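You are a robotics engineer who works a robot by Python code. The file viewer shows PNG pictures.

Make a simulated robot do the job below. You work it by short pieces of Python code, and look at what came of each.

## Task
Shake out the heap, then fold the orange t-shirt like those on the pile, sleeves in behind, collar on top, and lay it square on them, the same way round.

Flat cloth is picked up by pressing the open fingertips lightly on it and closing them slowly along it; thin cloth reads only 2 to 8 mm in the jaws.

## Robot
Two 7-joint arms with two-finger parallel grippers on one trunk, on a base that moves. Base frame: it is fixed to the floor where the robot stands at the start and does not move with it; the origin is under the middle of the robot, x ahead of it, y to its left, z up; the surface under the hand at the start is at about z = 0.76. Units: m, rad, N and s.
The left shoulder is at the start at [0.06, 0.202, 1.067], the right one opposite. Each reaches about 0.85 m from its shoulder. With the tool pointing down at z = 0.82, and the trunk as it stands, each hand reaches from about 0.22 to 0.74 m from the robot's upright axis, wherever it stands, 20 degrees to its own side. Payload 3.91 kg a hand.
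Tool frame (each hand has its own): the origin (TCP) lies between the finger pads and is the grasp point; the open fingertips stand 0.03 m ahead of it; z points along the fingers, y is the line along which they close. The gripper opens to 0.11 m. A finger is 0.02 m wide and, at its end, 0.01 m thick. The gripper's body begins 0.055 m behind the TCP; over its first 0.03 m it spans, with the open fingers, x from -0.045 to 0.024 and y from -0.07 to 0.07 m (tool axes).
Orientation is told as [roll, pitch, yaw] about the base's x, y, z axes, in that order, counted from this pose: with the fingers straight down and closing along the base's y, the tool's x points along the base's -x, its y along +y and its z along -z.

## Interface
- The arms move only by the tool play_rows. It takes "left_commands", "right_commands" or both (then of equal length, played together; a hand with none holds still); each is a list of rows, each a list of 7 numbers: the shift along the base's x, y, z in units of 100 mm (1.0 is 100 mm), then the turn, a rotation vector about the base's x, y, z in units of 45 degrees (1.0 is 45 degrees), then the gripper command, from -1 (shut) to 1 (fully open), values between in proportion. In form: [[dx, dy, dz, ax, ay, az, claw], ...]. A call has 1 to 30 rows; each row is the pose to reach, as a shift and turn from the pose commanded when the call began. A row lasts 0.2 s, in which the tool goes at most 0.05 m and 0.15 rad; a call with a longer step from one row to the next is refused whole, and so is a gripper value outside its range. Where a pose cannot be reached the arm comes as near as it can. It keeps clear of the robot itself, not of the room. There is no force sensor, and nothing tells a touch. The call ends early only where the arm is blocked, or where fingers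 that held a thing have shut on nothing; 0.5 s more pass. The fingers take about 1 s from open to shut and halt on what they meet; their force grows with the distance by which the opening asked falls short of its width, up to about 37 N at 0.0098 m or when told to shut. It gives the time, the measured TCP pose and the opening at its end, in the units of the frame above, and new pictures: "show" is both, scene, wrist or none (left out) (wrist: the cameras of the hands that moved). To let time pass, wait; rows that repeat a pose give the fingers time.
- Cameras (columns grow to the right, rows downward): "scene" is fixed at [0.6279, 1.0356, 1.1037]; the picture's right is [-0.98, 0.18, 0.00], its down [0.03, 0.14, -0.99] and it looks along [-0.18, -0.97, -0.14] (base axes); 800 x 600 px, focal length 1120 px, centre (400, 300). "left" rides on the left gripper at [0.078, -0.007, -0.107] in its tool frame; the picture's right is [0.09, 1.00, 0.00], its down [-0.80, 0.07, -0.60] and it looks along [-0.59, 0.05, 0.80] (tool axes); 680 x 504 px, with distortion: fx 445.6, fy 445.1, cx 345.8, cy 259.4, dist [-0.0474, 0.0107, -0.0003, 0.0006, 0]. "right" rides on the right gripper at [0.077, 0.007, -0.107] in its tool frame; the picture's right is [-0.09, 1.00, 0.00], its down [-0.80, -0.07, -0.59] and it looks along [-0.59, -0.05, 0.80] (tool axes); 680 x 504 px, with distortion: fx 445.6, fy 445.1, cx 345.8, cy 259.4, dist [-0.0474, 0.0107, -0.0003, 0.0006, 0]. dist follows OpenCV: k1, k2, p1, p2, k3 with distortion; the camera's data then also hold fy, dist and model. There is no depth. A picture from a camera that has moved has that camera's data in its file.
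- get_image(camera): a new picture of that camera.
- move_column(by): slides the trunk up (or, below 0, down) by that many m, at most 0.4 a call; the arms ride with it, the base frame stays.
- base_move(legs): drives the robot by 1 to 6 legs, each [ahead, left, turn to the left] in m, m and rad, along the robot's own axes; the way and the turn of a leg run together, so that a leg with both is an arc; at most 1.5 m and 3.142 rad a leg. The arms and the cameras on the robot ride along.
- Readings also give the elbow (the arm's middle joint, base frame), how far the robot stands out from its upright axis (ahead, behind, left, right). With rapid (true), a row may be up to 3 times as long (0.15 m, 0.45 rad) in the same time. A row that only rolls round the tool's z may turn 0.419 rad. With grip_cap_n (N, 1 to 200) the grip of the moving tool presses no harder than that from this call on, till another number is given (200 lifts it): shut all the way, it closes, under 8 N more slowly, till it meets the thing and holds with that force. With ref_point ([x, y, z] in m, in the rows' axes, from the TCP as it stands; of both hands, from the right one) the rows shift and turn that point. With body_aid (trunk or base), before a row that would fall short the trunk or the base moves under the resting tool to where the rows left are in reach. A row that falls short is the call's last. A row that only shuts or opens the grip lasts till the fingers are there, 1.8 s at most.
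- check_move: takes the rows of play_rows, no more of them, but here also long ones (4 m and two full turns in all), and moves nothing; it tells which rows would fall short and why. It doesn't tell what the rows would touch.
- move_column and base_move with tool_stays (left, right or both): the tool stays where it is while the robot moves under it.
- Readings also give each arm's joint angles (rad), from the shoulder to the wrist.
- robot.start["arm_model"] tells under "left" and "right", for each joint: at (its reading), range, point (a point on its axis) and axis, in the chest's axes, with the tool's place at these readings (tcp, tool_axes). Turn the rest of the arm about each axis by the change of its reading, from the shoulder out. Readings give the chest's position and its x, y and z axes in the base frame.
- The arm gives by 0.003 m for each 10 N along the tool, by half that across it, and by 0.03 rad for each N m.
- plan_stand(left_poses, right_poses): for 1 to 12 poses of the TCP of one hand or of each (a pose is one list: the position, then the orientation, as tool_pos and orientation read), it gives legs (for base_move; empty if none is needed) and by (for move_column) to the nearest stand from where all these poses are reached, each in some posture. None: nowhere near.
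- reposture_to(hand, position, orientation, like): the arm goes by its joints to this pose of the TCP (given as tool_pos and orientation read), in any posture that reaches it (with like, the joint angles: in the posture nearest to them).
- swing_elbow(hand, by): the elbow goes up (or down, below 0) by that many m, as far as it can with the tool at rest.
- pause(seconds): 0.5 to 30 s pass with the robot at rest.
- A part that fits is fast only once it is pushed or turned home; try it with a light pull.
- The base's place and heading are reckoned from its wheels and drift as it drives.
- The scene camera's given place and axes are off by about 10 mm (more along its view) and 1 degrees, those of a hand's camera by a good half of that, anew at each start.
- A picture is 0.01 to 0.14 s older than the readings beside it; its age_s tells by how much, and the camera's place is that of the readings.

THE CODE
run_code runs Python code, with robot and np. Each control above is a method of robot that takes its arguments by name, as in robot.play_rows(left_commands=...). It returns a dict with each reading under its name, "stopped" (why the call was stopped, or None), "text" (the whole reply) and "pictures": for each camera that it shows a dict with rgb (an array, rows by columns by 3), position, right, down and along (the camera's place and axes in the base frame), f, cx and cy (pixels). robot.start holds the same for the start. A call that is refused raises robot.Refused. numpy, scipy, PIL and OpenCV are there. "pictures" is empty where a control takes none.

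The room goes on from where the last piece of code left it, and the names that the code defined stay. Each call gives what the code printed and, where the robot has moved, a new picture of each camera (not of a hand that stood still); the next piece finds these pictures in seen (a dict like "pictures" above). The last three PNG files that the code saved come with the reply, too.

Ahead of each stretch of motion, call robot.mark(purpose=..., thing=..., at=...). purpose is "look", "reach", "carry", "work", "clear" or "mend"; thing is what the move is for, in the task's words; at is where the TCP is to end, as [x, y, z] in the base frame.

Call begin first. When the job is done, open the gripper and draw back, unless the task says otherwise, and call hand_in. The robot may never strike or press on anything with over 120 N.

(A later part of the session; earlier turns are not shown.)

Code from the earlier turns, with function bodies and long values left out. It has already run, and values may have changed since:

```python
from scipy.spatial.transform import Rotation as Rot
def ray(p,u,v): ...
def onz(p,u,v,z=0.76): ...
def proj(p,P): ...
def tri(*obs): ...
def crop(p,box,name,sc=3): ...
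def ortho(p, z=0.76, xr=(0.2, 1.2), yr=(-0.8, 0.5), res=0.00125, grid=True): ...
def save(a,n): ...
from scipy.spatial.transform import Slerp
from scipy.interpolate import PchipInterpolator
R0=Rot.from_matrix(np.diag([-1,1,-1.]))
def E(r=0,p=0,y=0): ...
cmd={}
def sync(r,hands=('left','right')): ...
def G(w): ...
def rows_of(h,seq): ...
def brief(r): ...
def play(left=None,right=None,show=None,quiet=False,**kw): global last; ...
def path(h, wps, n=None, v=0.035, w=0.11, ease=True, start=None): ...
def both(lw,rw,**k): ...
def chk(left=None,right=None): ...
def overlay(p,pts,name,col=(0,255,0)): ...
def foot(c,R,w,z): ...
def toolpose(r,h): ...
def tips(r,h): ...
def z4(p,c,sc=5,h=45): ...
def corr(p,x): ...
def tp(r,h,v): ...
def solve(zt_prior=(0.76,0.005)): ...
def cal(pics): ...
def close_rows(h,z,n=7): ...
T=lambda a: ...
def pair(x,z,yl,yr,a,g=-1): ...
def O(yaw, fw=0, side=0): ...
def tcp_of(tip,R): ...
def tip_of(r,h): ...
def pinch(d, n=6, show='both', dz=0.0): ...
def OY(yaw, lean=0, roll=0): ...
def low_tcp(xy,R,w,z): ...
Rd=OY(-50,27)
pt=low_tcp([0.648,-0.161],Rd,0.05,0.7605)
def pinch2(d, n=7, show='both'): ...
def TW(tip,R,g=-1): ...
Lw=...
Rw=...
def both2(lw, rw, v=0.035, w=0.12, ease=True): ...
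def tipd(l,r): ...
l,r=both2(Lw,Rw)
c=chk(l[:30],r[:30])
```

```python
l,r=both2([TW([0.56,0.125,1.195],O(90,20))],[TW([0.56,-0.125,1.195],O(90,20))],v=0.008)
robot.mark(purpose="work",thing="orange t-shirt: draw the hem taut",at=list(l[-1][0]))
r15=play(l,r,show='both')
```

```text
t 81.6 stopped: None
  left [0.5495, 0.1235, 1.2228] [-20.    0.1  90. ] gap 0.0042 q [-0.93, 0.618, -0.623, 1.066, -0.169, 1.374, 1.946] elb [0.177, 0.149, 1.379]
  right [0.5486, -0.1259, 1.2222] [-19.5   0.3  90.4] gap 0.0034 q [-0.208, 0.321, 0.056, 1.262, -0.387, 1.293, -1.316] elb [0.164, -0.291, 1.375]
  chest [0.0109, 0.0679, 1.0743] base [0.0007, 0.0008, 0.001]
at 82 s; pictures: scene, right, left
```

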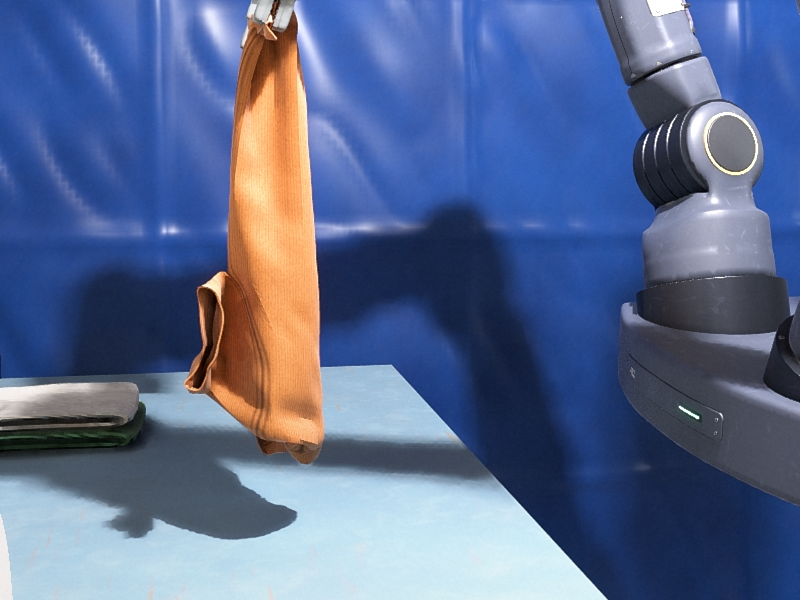

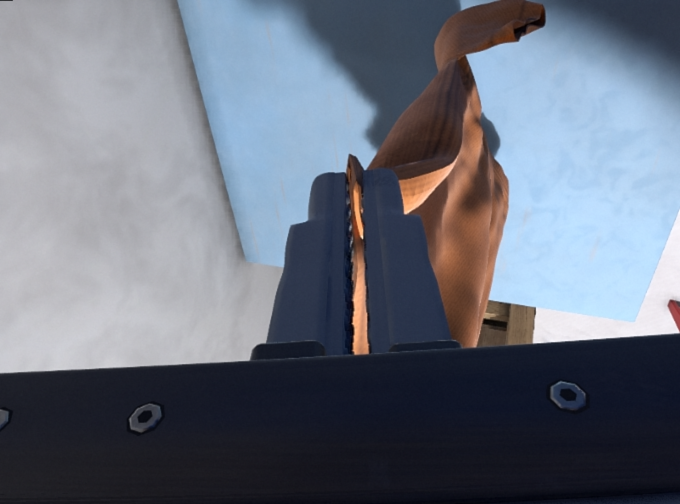

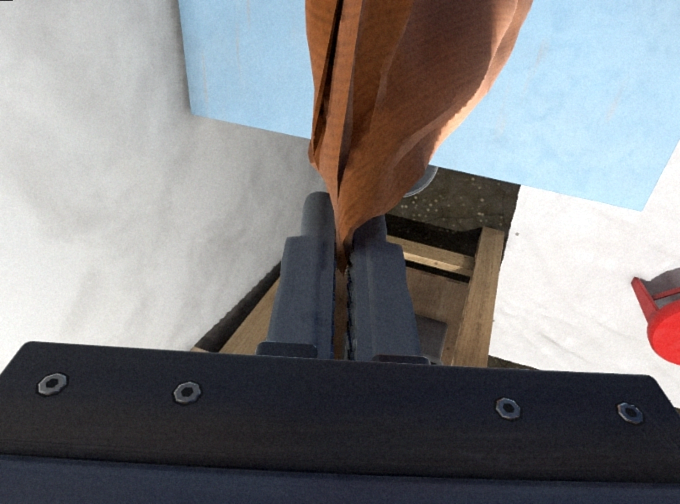

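```python
def hp(x,z,a,w=0.129): return TW([x,w,z],O(90,a)),TW([x,-w,z],O(90,a))
seq=[hp(0.55,1.225,20,0.127)]
for k in range(2): seq+=[hp(0.59,1.27,26),hp(0.50,1.19,16)]
seq+=[hp(0.55,1.25,22),hp(0.50,1.21,16),hp(0.48,1.20,14)]
l=[s[0] for s in seq]; r=[s[1] for s in seq]
c=chk(l,r)
if 'every row' in c['text']:
    robot.mark(purpose="work",thing="orange t-shirt: shake it out",at=list(l[-1][0]))
    r16=play(l,r,show='both',rapid=True)
```

```text
every row is in reach
t 86.3 stopped: None
  left [0.4746, 0.1262, 1.2274] [-14.    0.1  90.1] gap 0.0042 q [-1.052, 0.469, -0.602, 1.243, -0.22, 1.471, 2.047] elb [0.136, 0.18, 1.395]
  right [0.4718, -0.1288, 1.2287] [-13.9   0.2  90.3] gap 0.0034 q [-0.241, 0.152, 0.052, 1.435, -0.356, 1.395, -1.288] elb [0.11, -0.304, 1.385]
  chest [0.0106, 0.0679, 1.0743] base [0.0007, 0.0008, 0.001]
at 86 s; pictures: scene, right, left
```

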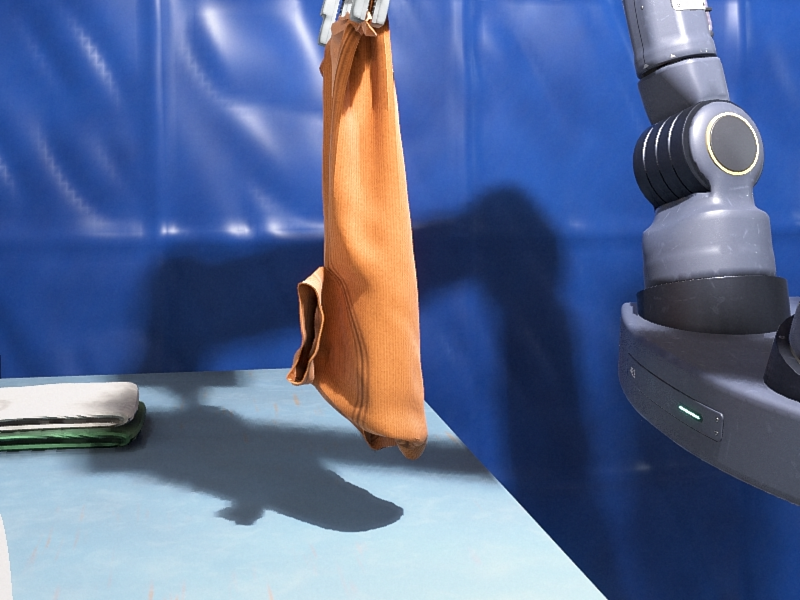

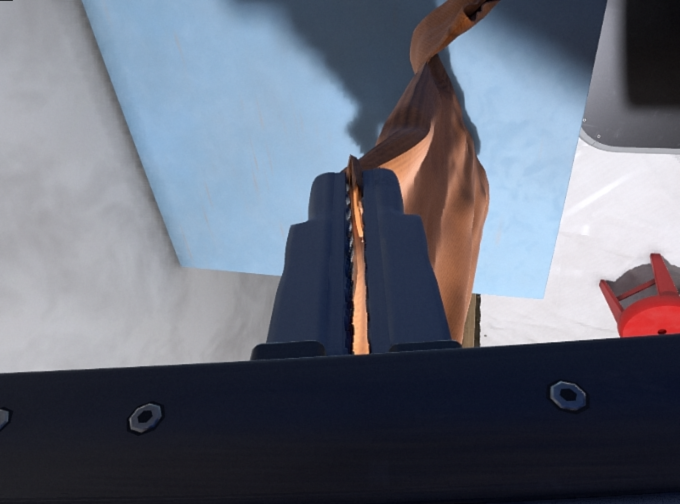

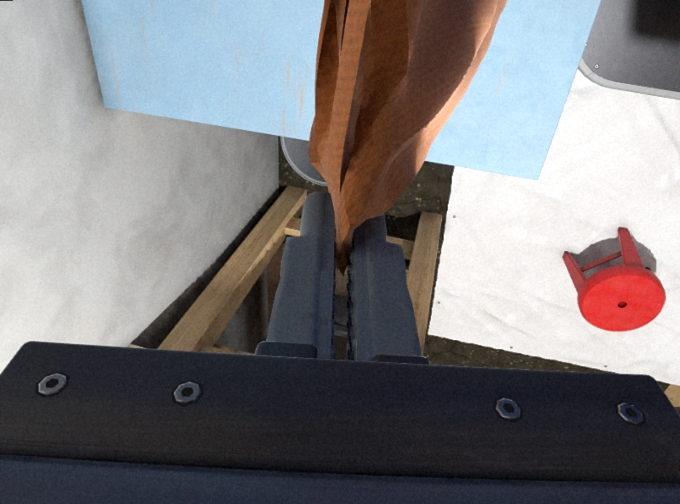

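```python
seq=[hp(0.38,1.185,8),hp(0.305,1.15,2),hp(0.305,1.105,2),hp(0.37,1.045,4),hp(0.52,0.895,8),hp(0.66,0.80,14),hp(0.76,0.773,21)]
l,r=both2([s[0] for s in seq],[s[1] for s in seq],v=0.033); print(len(l))
c=chk(l[:30],r[:30]); chk([s[0] for s in seq],[s[1] for s in seq])
if 'every row' in c['text']:
    robot.mark(purpose="work",thing="orange t-shirt: spread it face down",at=list(l[-1][0]))
    r17=play(l,r,show='both')
```

```text
27
every row is in reach
every row is in reach
t 95.0 stopped: None
  left [0.7505, 0.1275, 0.802] [-21.1   0.4  90.1] gap 0.0042 q [-0.297, 1.513, -0.489, 0.564, 0.0, 0.81, 1.827] elb [0.383, 0.115, 1.119]
  right [0.7483, -0.13, 0.8007] [-20.7   0.1  90. ] gap 0.0038 q [0.059, 1.377, 0.073, 0.696, -0.489, 0.724, -1.372] elb [0.391, -0.2419, 1.121]
  chest [0.012, 0.0681, 1.0743] base [0.0007, 0.0008, 0.001]
at 95 s; pictures: scene, right, left
```

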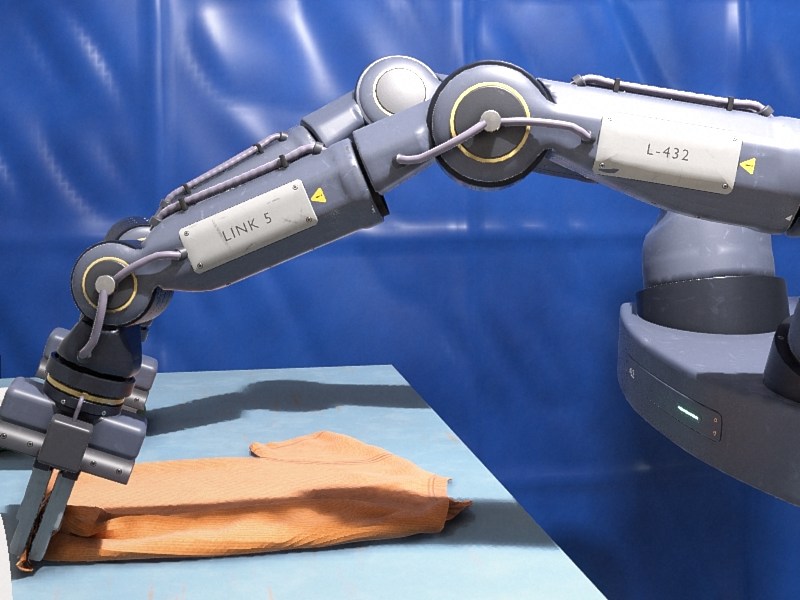

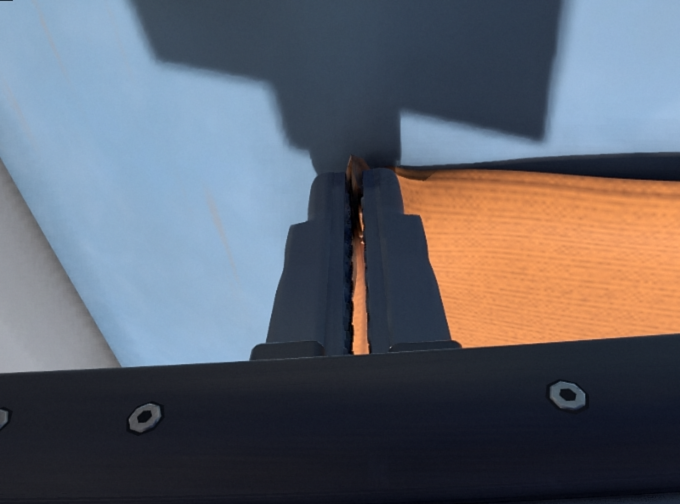

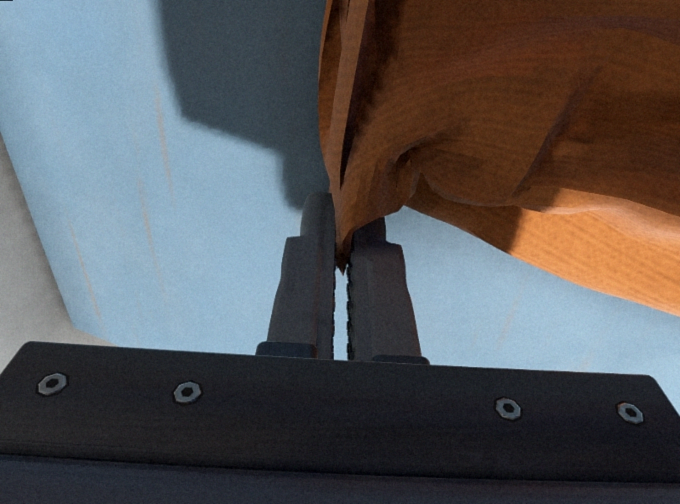

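```python
robot.mark(purpose="clear",thing="orange t-shirt: let go of the hem",at=[0.44,0.13,1.06])
l0=[(cmd['left']['p']+[0.002*k,0,0.001*k],cmd['left']['R'],G(0.04)) for k in(1,2,3)]; r0=[(cmd['right']['p']+[0.002*k,0,0.001*k],cmd['right']['R'],G(0.04)) for k in(1,2,3)]
play(l0,r0,quiet=True)
l,r=both2([([0.75,0.13,0.87],O(85,20),G(.05)),([0.60,0.135,1.0],O(45,8),G(.09)),([0.44,0.135,1.06],O(0,-6),1)],[([0.75,-0.13,0.87],O(85,20),G(.05)),([0.60,-0.135,1.0],O(45,8),G(.09)),([0.44,-0.135,1.06],O(0,-6),1)],v=0.04,w=0.13)
c=chk(l,r)
if 'every row' in c['text']:
    r18=play(l,r,show='both'); C18=cal(r18['pictures'])
    save(np.hstack([ortho(C18[h],z=0.768,xr=(0.28,0.85),yr=(-0.3,0.3),res=0.0008) for h in('left','right')]),'a.png')
```

```text
every row is in reach
t 100.5 stopped: None
  left [0.4391, 0.1319, 1.0576] [-0.2  5.9  0. ] gap 0.1079 q [-0.583, 0.532, -0.129, 1.578, -0.264, 1.319, 0.585] elb [0.203, 0.213, 1.373]
  right [0.4385, -0.1365, 1.06] [0.2 6.1 0. ] gap 0.1098 q [-0.333, 0.353, -0.269, 1.705, -0.194, 1.222, 0.166] elb [0.17, -0.274, 1.378]
  chest [0.0108, 0.068, 1.0743] base [0.0007, 0.0008, 0.001]
at 100 s; pictures: scene, right, left, a.png
```

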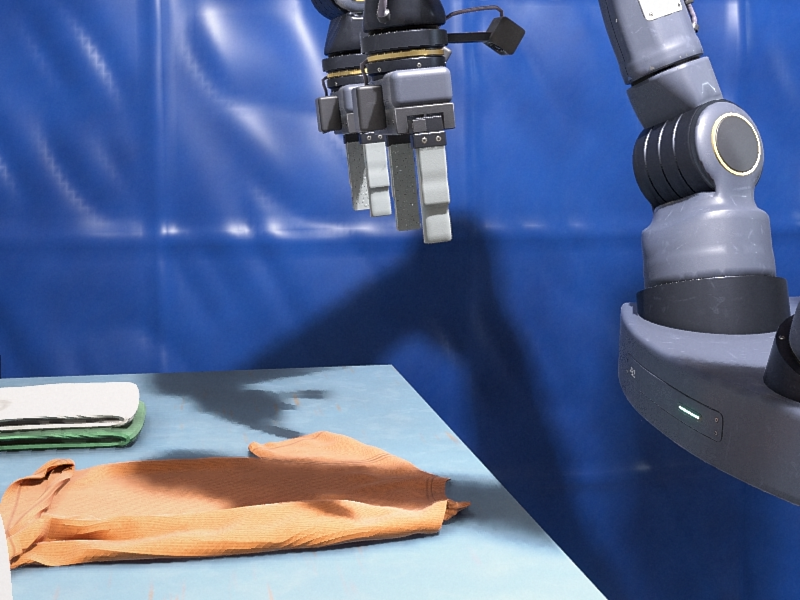

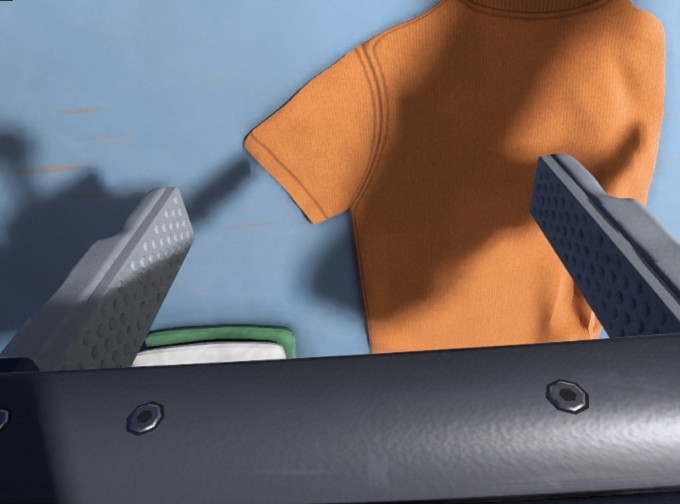

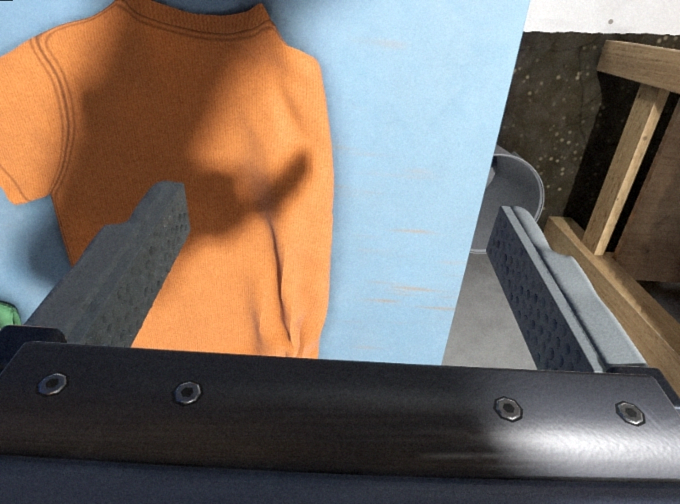

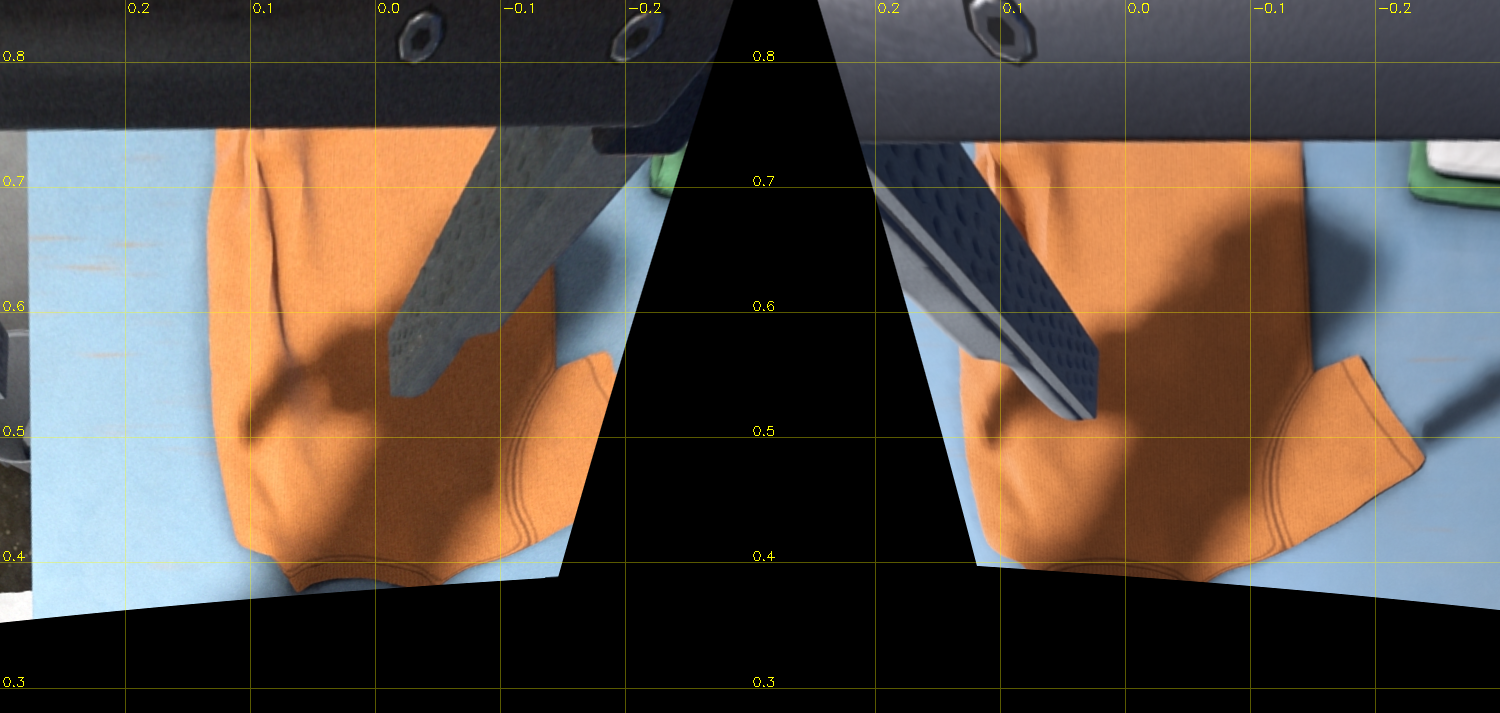

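```python
for uv in [(318,62),(326,100),(331,150),(333,200),(262,4),(284,44)]: print(uv,onz(C18['left'],*uv,0.77))
Rz=O(0)
l,r=both2([TW([0.462,0.114,0.82],Rz,G(.05)),TW([0.465,0.112,0.7665],Rz,G(.05))],[([0.57,-0.10,1.02],O(0,2),1),([0.58,-0.10,1.01],O(0,3),1)],v=0.03)
c=chk(l,r)
if 'every row' in c['text']:
    robot.mark(purpose="mend",thing="orange t-shirt: left sleeve tucked underneath",at=list(l[-1][0]))
    r19=play(l,r,show='both'); C19=cal(r19['pictures'])
    save(ortho(C19['right'],z=0.768,xr=(0.5,0.95),yr=(-0.3,0.3),res=0.0006),'a.png')
```

```text
(318, 62) [0.4163 0.11   0.77  ]
(326, 100) [0.4463 0.1187 0.77  ]
(331, 150) [0.49   0.1261 0.77  ]
(333, 200) [0.5389 0.1315 0.77  ]
(262, 4) [0.3772 0.0637 0.77  ]
(284, 44) [0.4049 0.0816 0.77  ]
every row is in reach
t 103.7 stopped: None
  left [0.4639, 0.1106, 0.7961] [-0.1  0.   0. ] gap 0.0502 q [-0.49, 1.054, -0.253, 1.709, -0.33, 0.552, 0.642] elb [0.319, 0.129, 1.271]
  right [0.5782, -0.1005, 1.0099] [ 0.  -2.9  0.1] gap 0.1098 q [-0.265, 0.717, -0.211, 1.318, -0.171, 1.091, 0.173] elb [0.275, -0.234, 1.326]
  chest [0.0114, 0.068, 1.0742] base [0.0007, 0.0008, 0.001]
at 104 s; pictures: scene, right, left, a.png
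```

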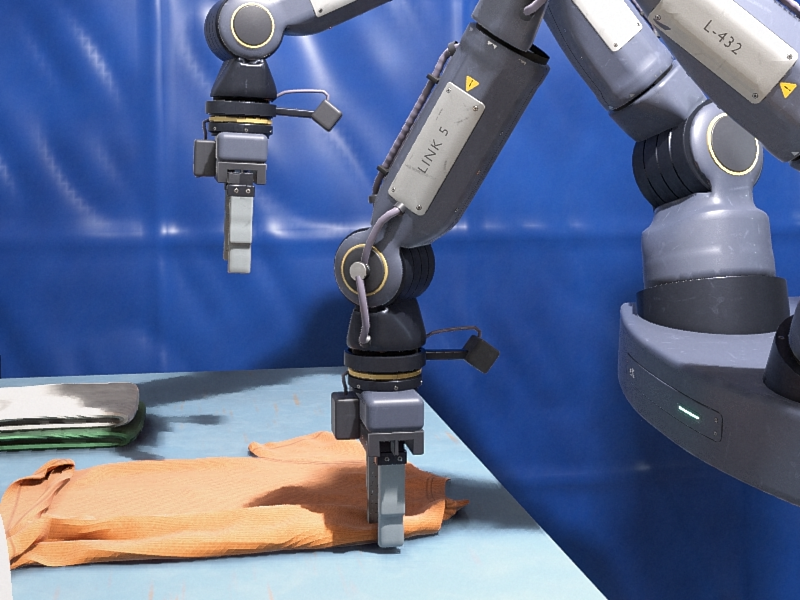

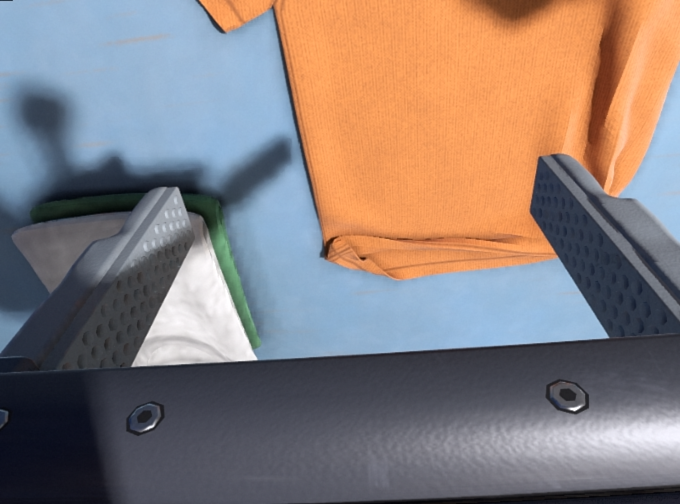

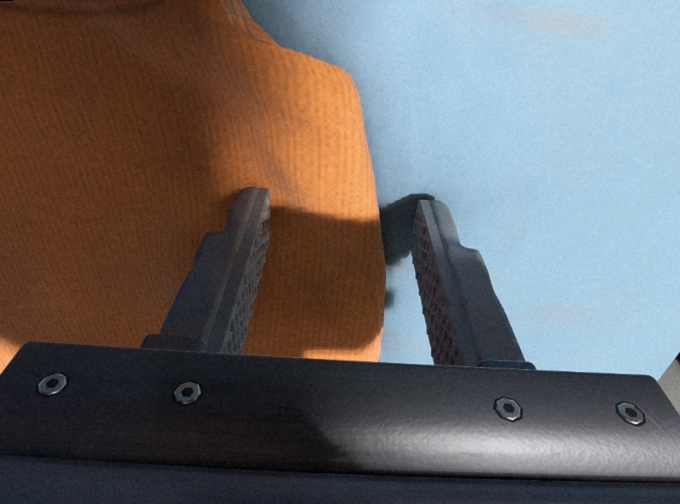

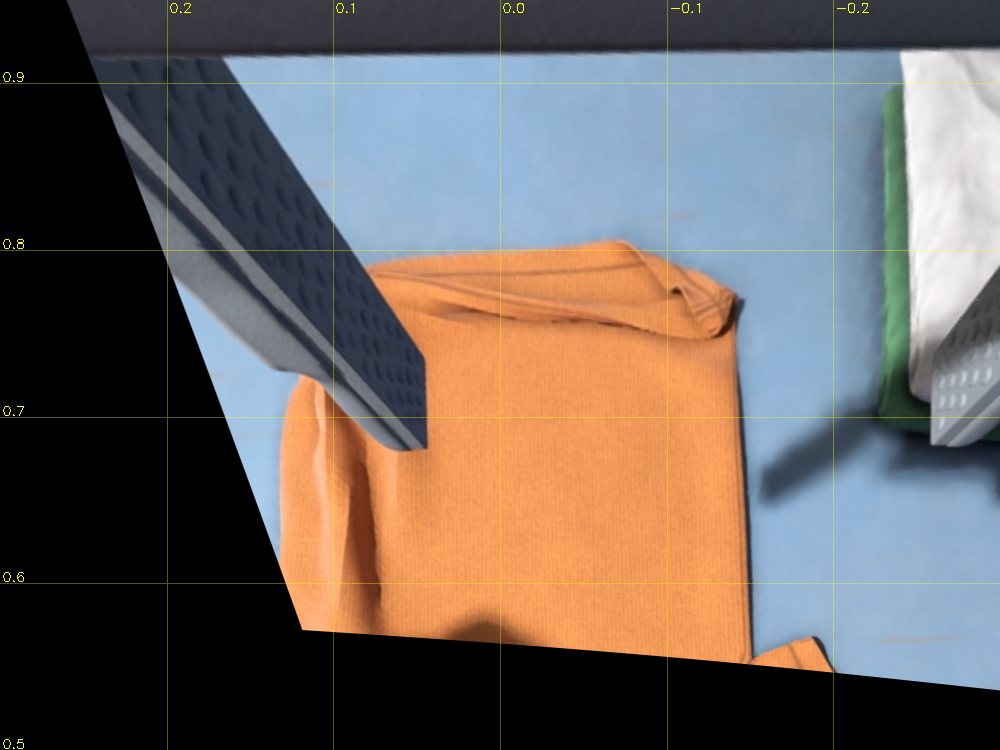

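```python
robot.mark(purpose="mend",thing="orange t-shirt: lift the left edge to free the sleeve",at=[0.465,0.05,0.915])
r20=pinch2({'left':[0,-0.005,-0.002]},n=5,show=None)
if r20['left_finger_gap']>0.002:
    l=path('left',[TW([0.465,0.09,0.82],O(0,0,8)),TW([0.465,0.055,0.885],O(0,0,30))],v=0.025)
    c=chk(l)
    if 'every row' in c['text']: r21=play(l,show='both')
```

```text
t 105.1 stopped: None
  left [0.4635, 0.1056, 0.7949] [0.1 0.1 0.2] gap 0.0042 q [-0.501, 1.065, -0.253, 1.698, -0.323, 0.559, 0.651] elb [0.32, 0.124, 1.269]
  right [0.5782, -0.1005, 1.0099] [ 0.  -2.8  0.1] gap 0.1098 q [-0.265, 0.719, -0.211, 1.318, -0.173, 1.091, 0.173] elb [0.275, -0.234, 1.326]
  chest [0.0113, 0.068, 1.0743] base [0.0007, 0.0008, 0.001]
every row is in reach
t 107.8 stopped: None
  left [0.4639, 0.0392, 0.9104] [30.  -0.4 -0.2] gap 0.0042 q [-0.901, 1.185, -0.372, 1.321, -0.387, 1.299, 0.871] elb [0.255, 0.015, 1.27]
  right [0.5783, -0.1006, 1.0099] [ 0.  -2.8  0.1] gap 0.1098 q [-0.267, 0.719, -0.211, 1.318, -0.173, 1.093, 0.175] elb [0.275, -0.2331, 1.326]
  chest [0.0112, 0.0676, 1.0743] base [0.0007, 0.0008, 0.001]
at 108 s; pictures: scene, left
```

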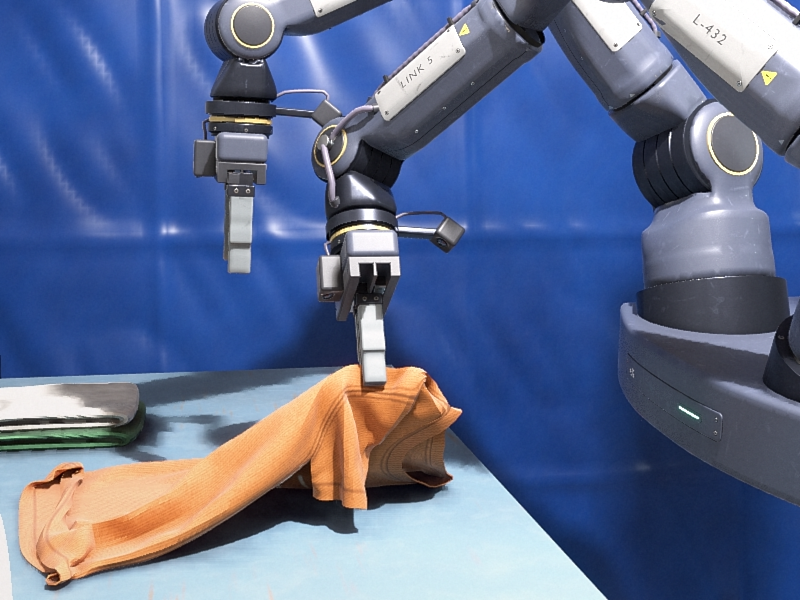

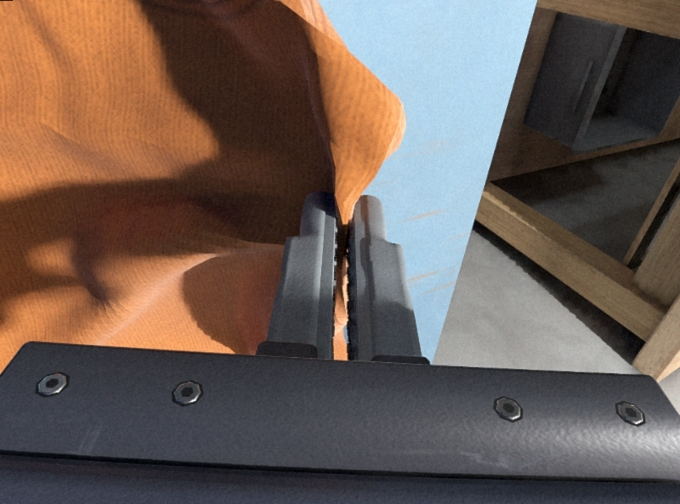

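```python
l=path('left',[TW([0.468,0.10,0.878],O(0,0,32)),TW([0.47,0.085,0.845],O(0,0,30)),TW([0.47,0.062,0.795],O(0,0,25))],v=0.018)
c=chk(l)
if 'every row' in c['text']:
    robot.mark(purpose="mend",thing="orange t-shirt: lay the left sleeve outward",at=list(l[-1][0]))
    r22=play(l,show='both')
```

```text
every row is in reach
t 110.5 stopped: None
  left [0.4688, 0.0484, 0.8224] [25.3 -0.4  0. ] gap 0.0042 q [-0.81, 1.3, -0.356, 1.367, -0.386, 1.059, 0.904] elb [0.285, 0.011, 1.232]
  right [0.5783, -0.1005, 1.0099] [ 0.  -2.8  0.1] gap 0.1098 q [-0.267, 0.719, -0.211, 1.318, -0.173, 1.093, 0.175] elb [0.275, -0.2331, 1.326]
  chest [0.0113, 0.0677, 1.0743] base [0.0007, 0.0008, 0.001]
at 111 s; pictures: scene, left
```

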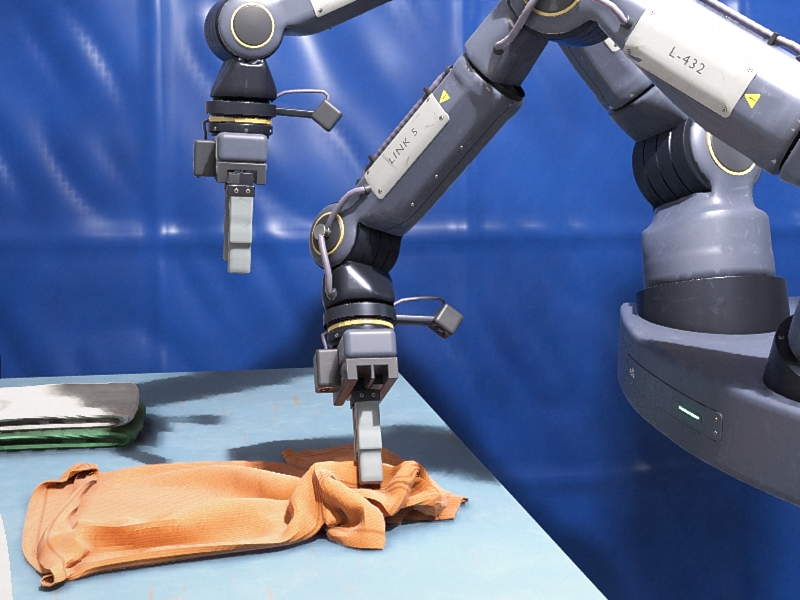

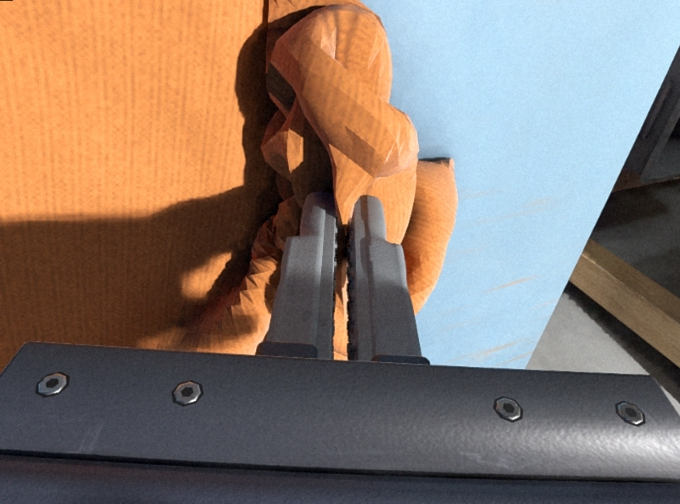

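```python
robot.mark(purpose="mend",thing="orange t-shirt: let go, then take both cuffs",at=[0.42,0.13,0.98])
l0=[(cmd['left']['p']+[0,0,0.001*k],cmd['left']['R'],G(0.035)) for k in(1,2,3)]
play(l0,quiet=True)
l,r=both2([([0.465,0.06,0.88],O(0,0,15),G(.05)),([0.42,0.12,1.0],O(0,-12),1)],[([0.55,-0.12,1.01],O(0,0),1),([0.42,-0.14,1.0],O(0,-12),1)],v=0.035)
c=chk(l,r)
if 'every row' in c['text']:
    r23=play(l,r,show='both'); C23=cal(r23['pictures'])
    save(np.hstack([ortho(C23[h],z=0.768,xr=(0.28,0.75),yr=(-0.3,0.3),res=0.0008) for h in('left','right')]),'a.png')
```

```text
every row is in reach
t 113.6 stopped: None
  left [0.4211, 0.1182, 0.9994] [ 0.2 11.7 -0.2] gap 0.1098 q [-0.602, 0.639, -0.194, 1.646, -0.182, 1.229, 0.557] elb [0.226, 0.187, 1.361]
  right [0.4189, -0.1416, 0.9993] [-0.1 12.1  0.1] gap 0.1098 q [-0.264, 0.45, -0.253, 1.791, -0.187, 1.134, 0.147] elb [0.202, -0.269, 1.365]
  chest [0.011, 0.068, 1.0743] base [0.0007, 0.0008, 0.001]
at 114 s; pictures: scene, right, left, a.png
```

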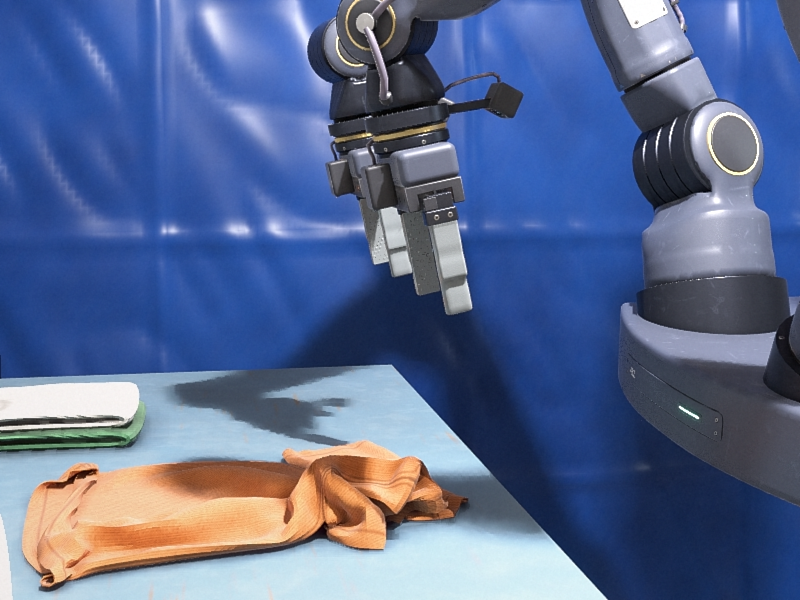

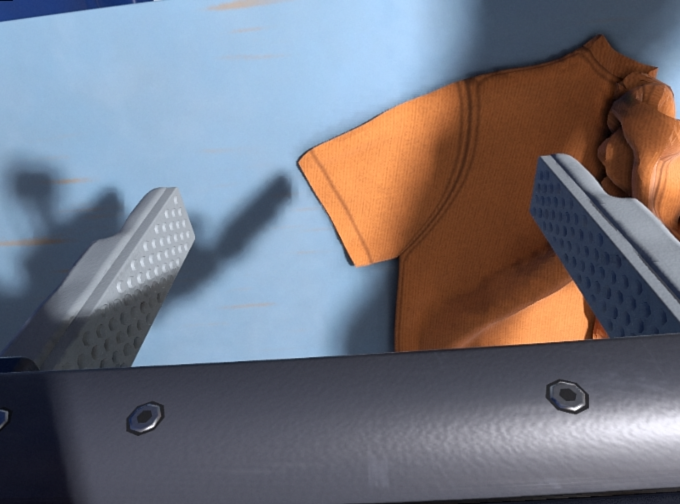

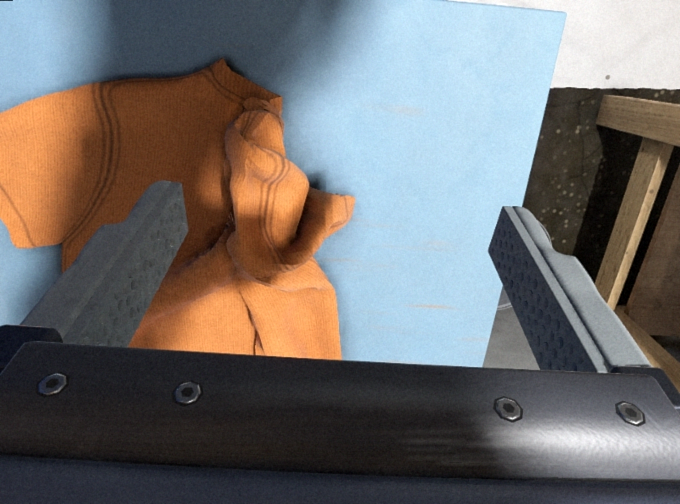

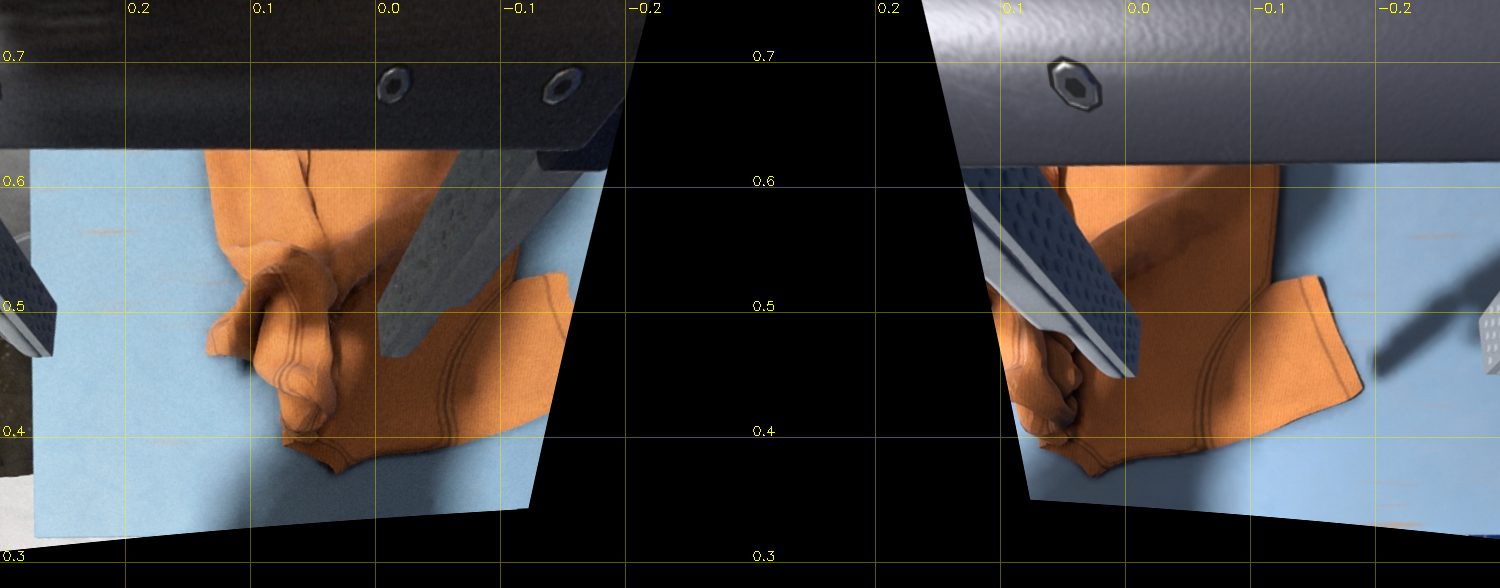

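```python
crop(C23['left'],(200,60,380,310),'a.png',4)
crop(C23['scene'],(270,430,480,570),'b.png',6)
A,B,Sc=C23['left'],C23['right'],C23['scene']
print(tri((A,354,196),(Sc,384,549)))
for uv in[(354,196),(345,222),(330,196),(311,188),(325,238)]: print(uv,onz(A,*uv,0.765))
for uv in[(298,161),(356,266),(398,258),(468,78),(601,34)]: print(uv,onz(B,*uv,0.764))
```

```text
(array([0.4685, 0.1353, 0.761 ]), [0.0001140442752673452, 0.00011404427526738245])
(354, 196) [0.4674 0.1351 0.765 ]
(345, 222) [0.4905 0.1295 0.765 ]
(330, 196) [0.4689 0.1155 0.765 ]
(311, 188) [0.4633 0.0996 0.765 ]
(325, 238) [0.5062 0.1137 0.765 ]
(298, 161) [ 0.4398 -0.19    0.764 ]
(356, 266) [ 0.5318 -0.1523  0.764 ]
(398, 258) [ 0.5269 -0.1167  0.764 ]
(468, 78) [ 0.3903 -0.0619  0.764 ]
(601, 34) [0.3683 0.0287 0.764 ]
at 114 s; pictures: a.png, b.png
```

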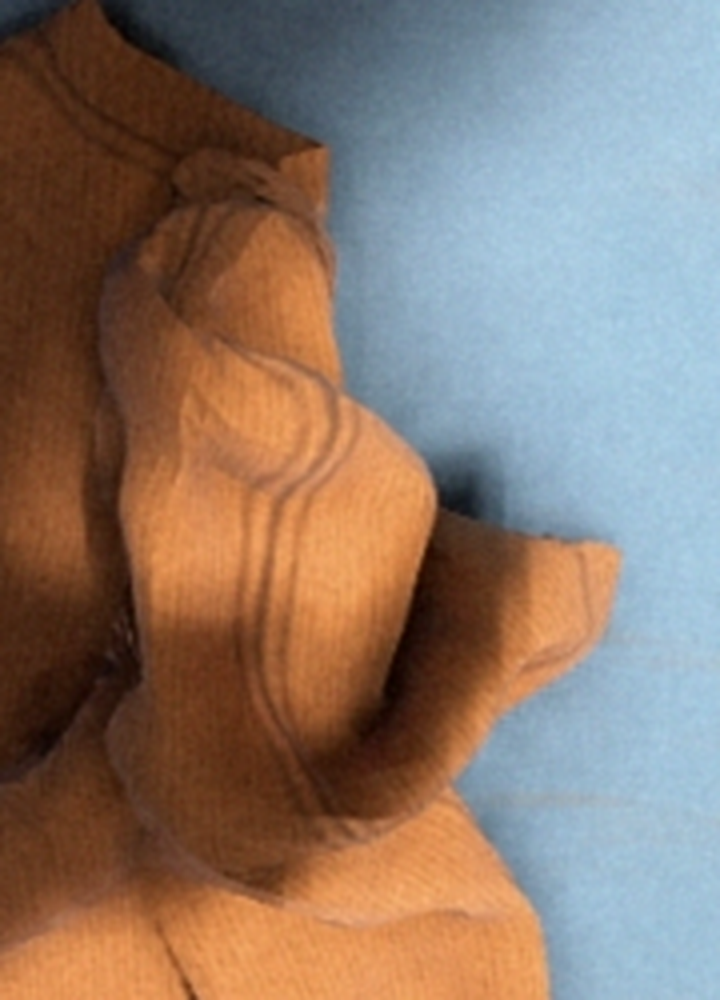

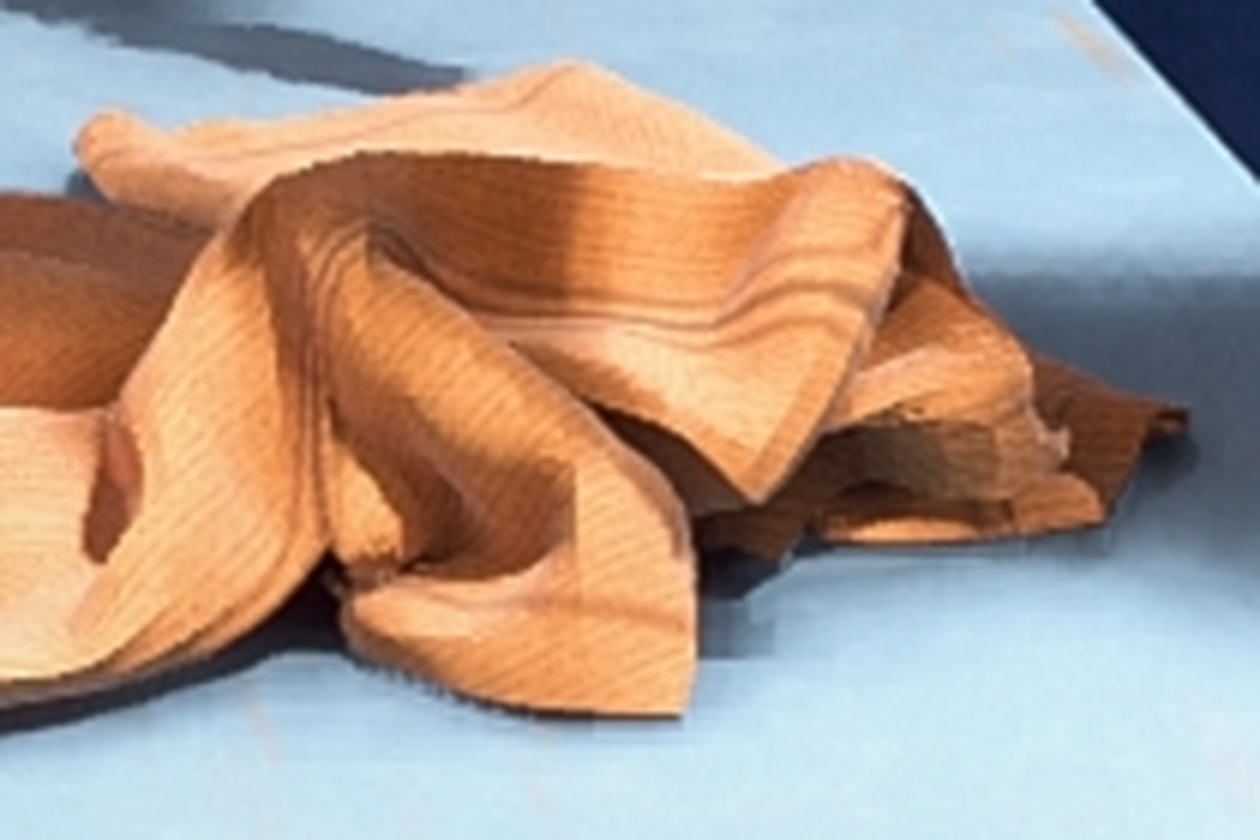

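```python
Ra,Rb=OY(-14,0,-3),OY(22,0,3)
l,r=both2([TW([0.475,0.127,0.82],Ra,G(.04)),TW([0.478,0.126,0.762],Ra,G(.04))],[TW([0.45,-0.176,0.82],Rb,G(.04)),TW([0.453,-0.175,0.762],Rb,G(.04))],v=0.03)
M=(Ra*R0).as_matrix(); print('left +y finger dz',M[2,1]); M=(Rb*R0).as_matrix(); print('right +y finger dz',M[2,1])
c=chk(l,r)
if 'every row' in c['text']:
    robot.mark(purpose="reach",thing="orange t-shirt: both cuffs",at=list(l[-1][0]))
    r24=play(l,r,show='both')
```

```text
left +y finger dz -0.05233595624294384
right +y finger dz 0.05233595624294384
every row is in reach
t 116.6 stopped: None
  left [0.4803, 0.1254, 0.7936] [ -3.1  -0.4 -13.8] gap 0.0395 q [-0.401, 1.042, -0.23, 1.672, -0.284, 0.552, 0.284] elb [0.329, 0.153, 1.266]
  right [0.452, -0.1778, 0.792] [ 2.9  0.2 22.4] gap 0.0395 q [0.087, 0.887, -0.14, 1.819, -0.319, 0.429, -0.274] elb [0.321, -0.296, 1.259]
  chest [0.0108, 0.068, 1.0743] base [0.0007, 0.0008, 0.001]
at 117 s; pictures: scene, right, left
```

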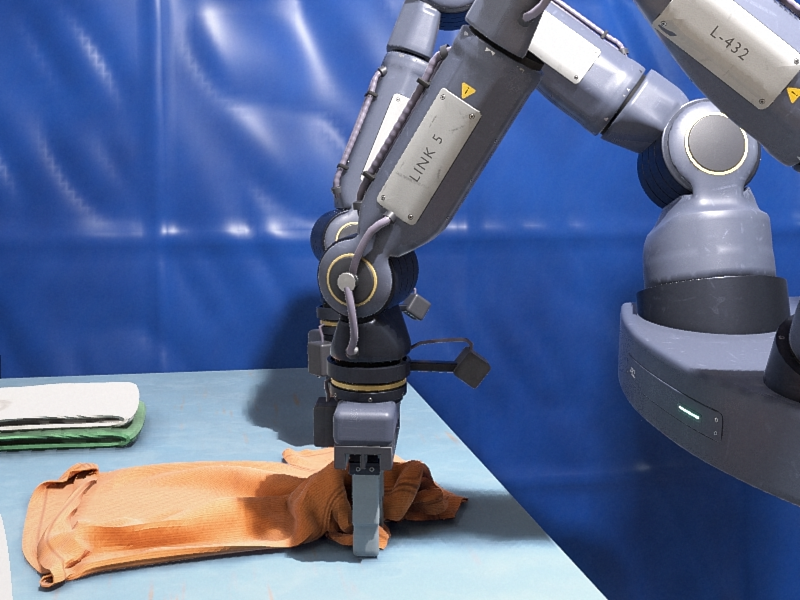

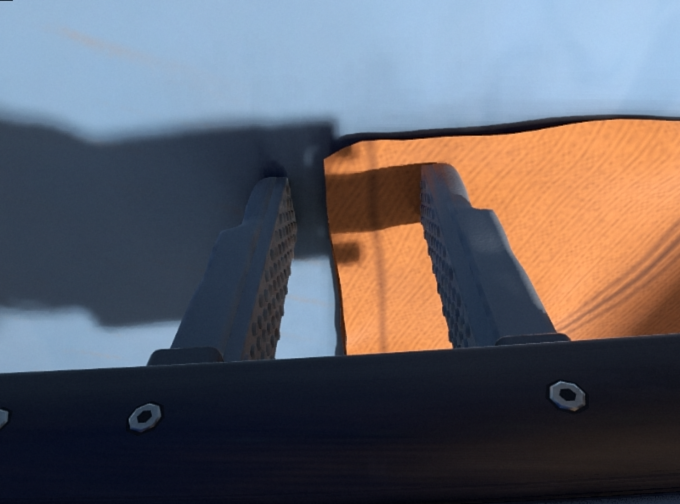

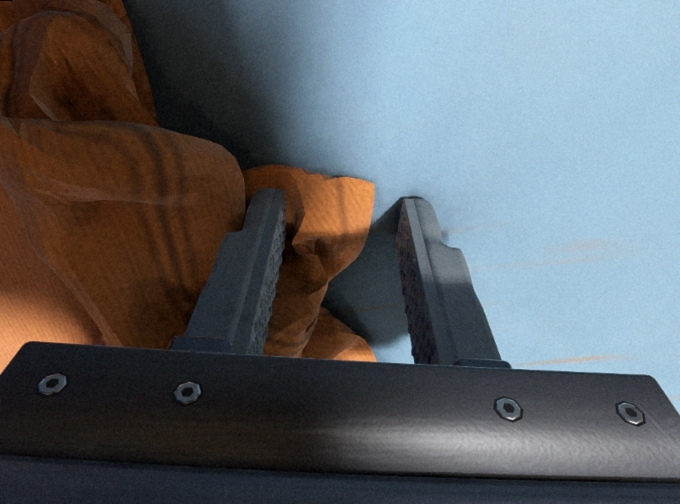

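```python
robot.mark(purpose="work",thing="orange t-shirt: spread the sleeves",at=[0.47,0.21,0.805])
r25=pinch2({'left':[-0.001,-0.003,0.0],'right':[0.001,0.003,-0.001]},n=5,show=None)
if min(r25['left_finger_gap'],r25['right_finger_gap'])>0.002:
    l,r=both2([TW([0.476,0.15,0.785],OY(-18,0,-8)),TW([0.475,0.215,0.778],OY(-28,0,-15))],[TW([0.457,-0.185,0.778],OY(24,0,8)),TW([0.475,-0.21,0.778],OY(28,0,15))],v=0.015)
    c=chk(l,r)
    if 'every row' in c['text']: r26=play(l,r,show='both')
```

```text
t 119.3 stopped: None
  left [0.48, 0.1222, 0.7943] [ -3.2  -0.6 -14. ] gap 0.0049 q [-0.405, 1.044, -0.229, 1.672, -0.284, 0.55, 0.286] elb [0.329, 0.152, 1.266]
  right [0.4535, -0.1756, 0.7923] [ 3.1  0.1 22.2] gap 0.003 q [0.086, 0.888, -0.134, 1.813, -0.316, 0.433, -0.271] elb [0.322, -0.295, 1.259]
  chest [0.0106, 0.0678, 1.0744] base [0.0007, 0.0008, 0.001]
every row is in reach
t 122.1 stopped: None
  left [0.478, 0.221, 0.8069] [-15.1  -0.2 -27.8] gap 0.0046 q [0.049, 0.885, 0.002, 1.679, -0.288, 0.7, -0.281] elb [0.321, 0.287, 1.263]
  right [0.4775, -0.2185, 0.8063] [15.1  0.1 28.1] gap 0.003 q [0.382, 0.906, 0.075, 1.574, -0.215, 0.764, -0.646] elb [0.307, -0.366, 1.228]
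  chest [0.0113, 0.0681, 1.0743] base [0.0007, 0.0008, 0.001]
at 122 s; pictures: scene, right, left
```

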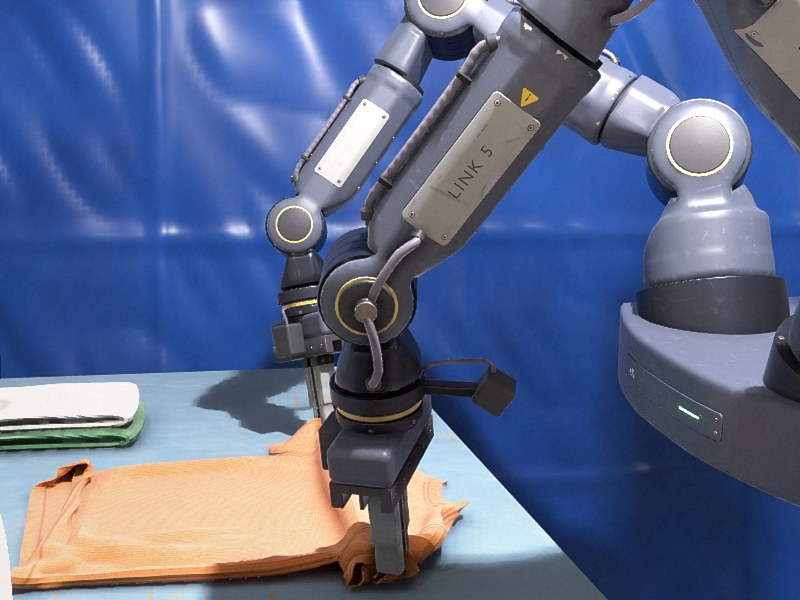

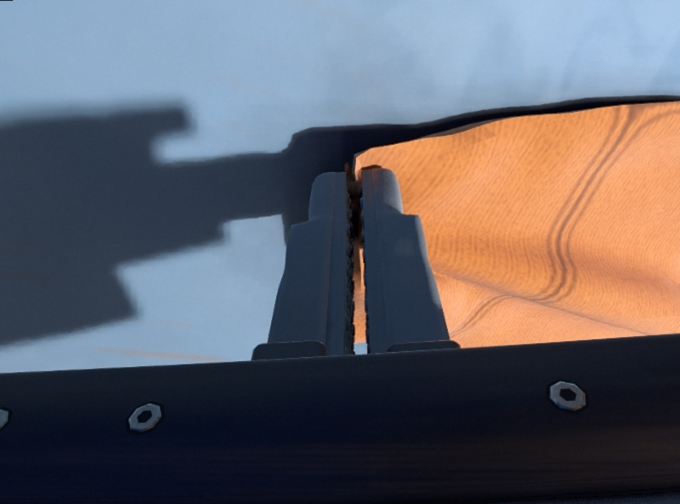

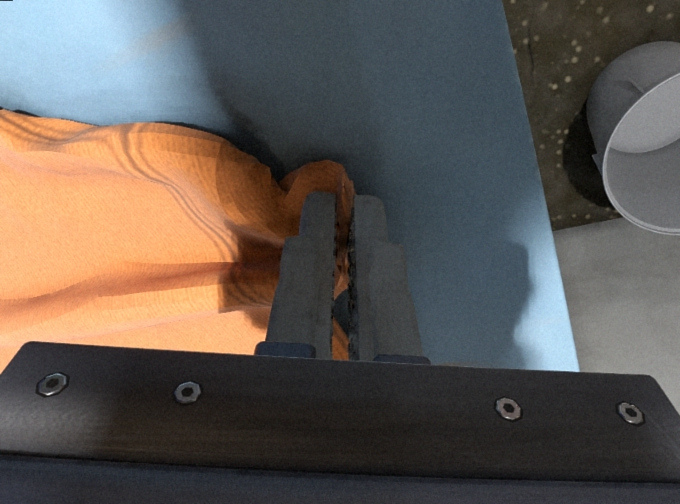

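```python
robot.mark(purpose="clear",thing="orange t-shirt: let go of the cuffs",at=[0.44,0.15,1.05])
l0=[(cmd['left']['p']+[0,0.001*k,-0.001*k],cmd['left']['R'],G(0.04)) for k in(1,2,3)]; r0=[(cmd['right']['p']+[0,-0.001*k,-0.001*k],cmd['right']['R'],G(0.04)) for k in(1,2,3)]
play(l0,r0,quiet=True)
l,r=both2([([0.48,0.225,0.87],OY(-22,0,-10),G(.06)),([0.43,0.15,1.07],O(0,-5),1)],[([0.48,-0.225,0.87],OY(22,0,10),G(.06)),([0.43,-0.10,1.07],O(0,-5),1)],v=0.038)
c=chk(l,r)
if 'every row' in c['text']:
    r27=play(l,r,show='both'); C27=cal(r27['pictures'])
    save(np.hstack([ortho(C27[h],z=0.766,xr=(0.28,0.85),yr=(-0.3,0.3),res=0.0008) for h in('left','right')]),'a.png')
```

```text
every row is in reach
t 125.6 stopped: None
  left [0.4296, 0.149, 1.07] [0.3 4.9 0.1] gap 0.1098 q [-0.524, 0.463, -0.051, 1.618, -0.318, 1.342, 0.611] elb [0.191, 0.235, 1.376]
  right [0.4292, -0.1008, 1.0692] [-0.2  5.   0.1] gap 0.1098 q [-0.298, 0.328, -0.093, 1.733, -0.251, 1.232, 0.319] elb [0.164, -0.281, 1.378]
  chest [0.0108, 0.0682, 1.0743] base [0.0007, 0.0008, 0.001]
at 126 s; pictures: scene, right, left, a.png
```

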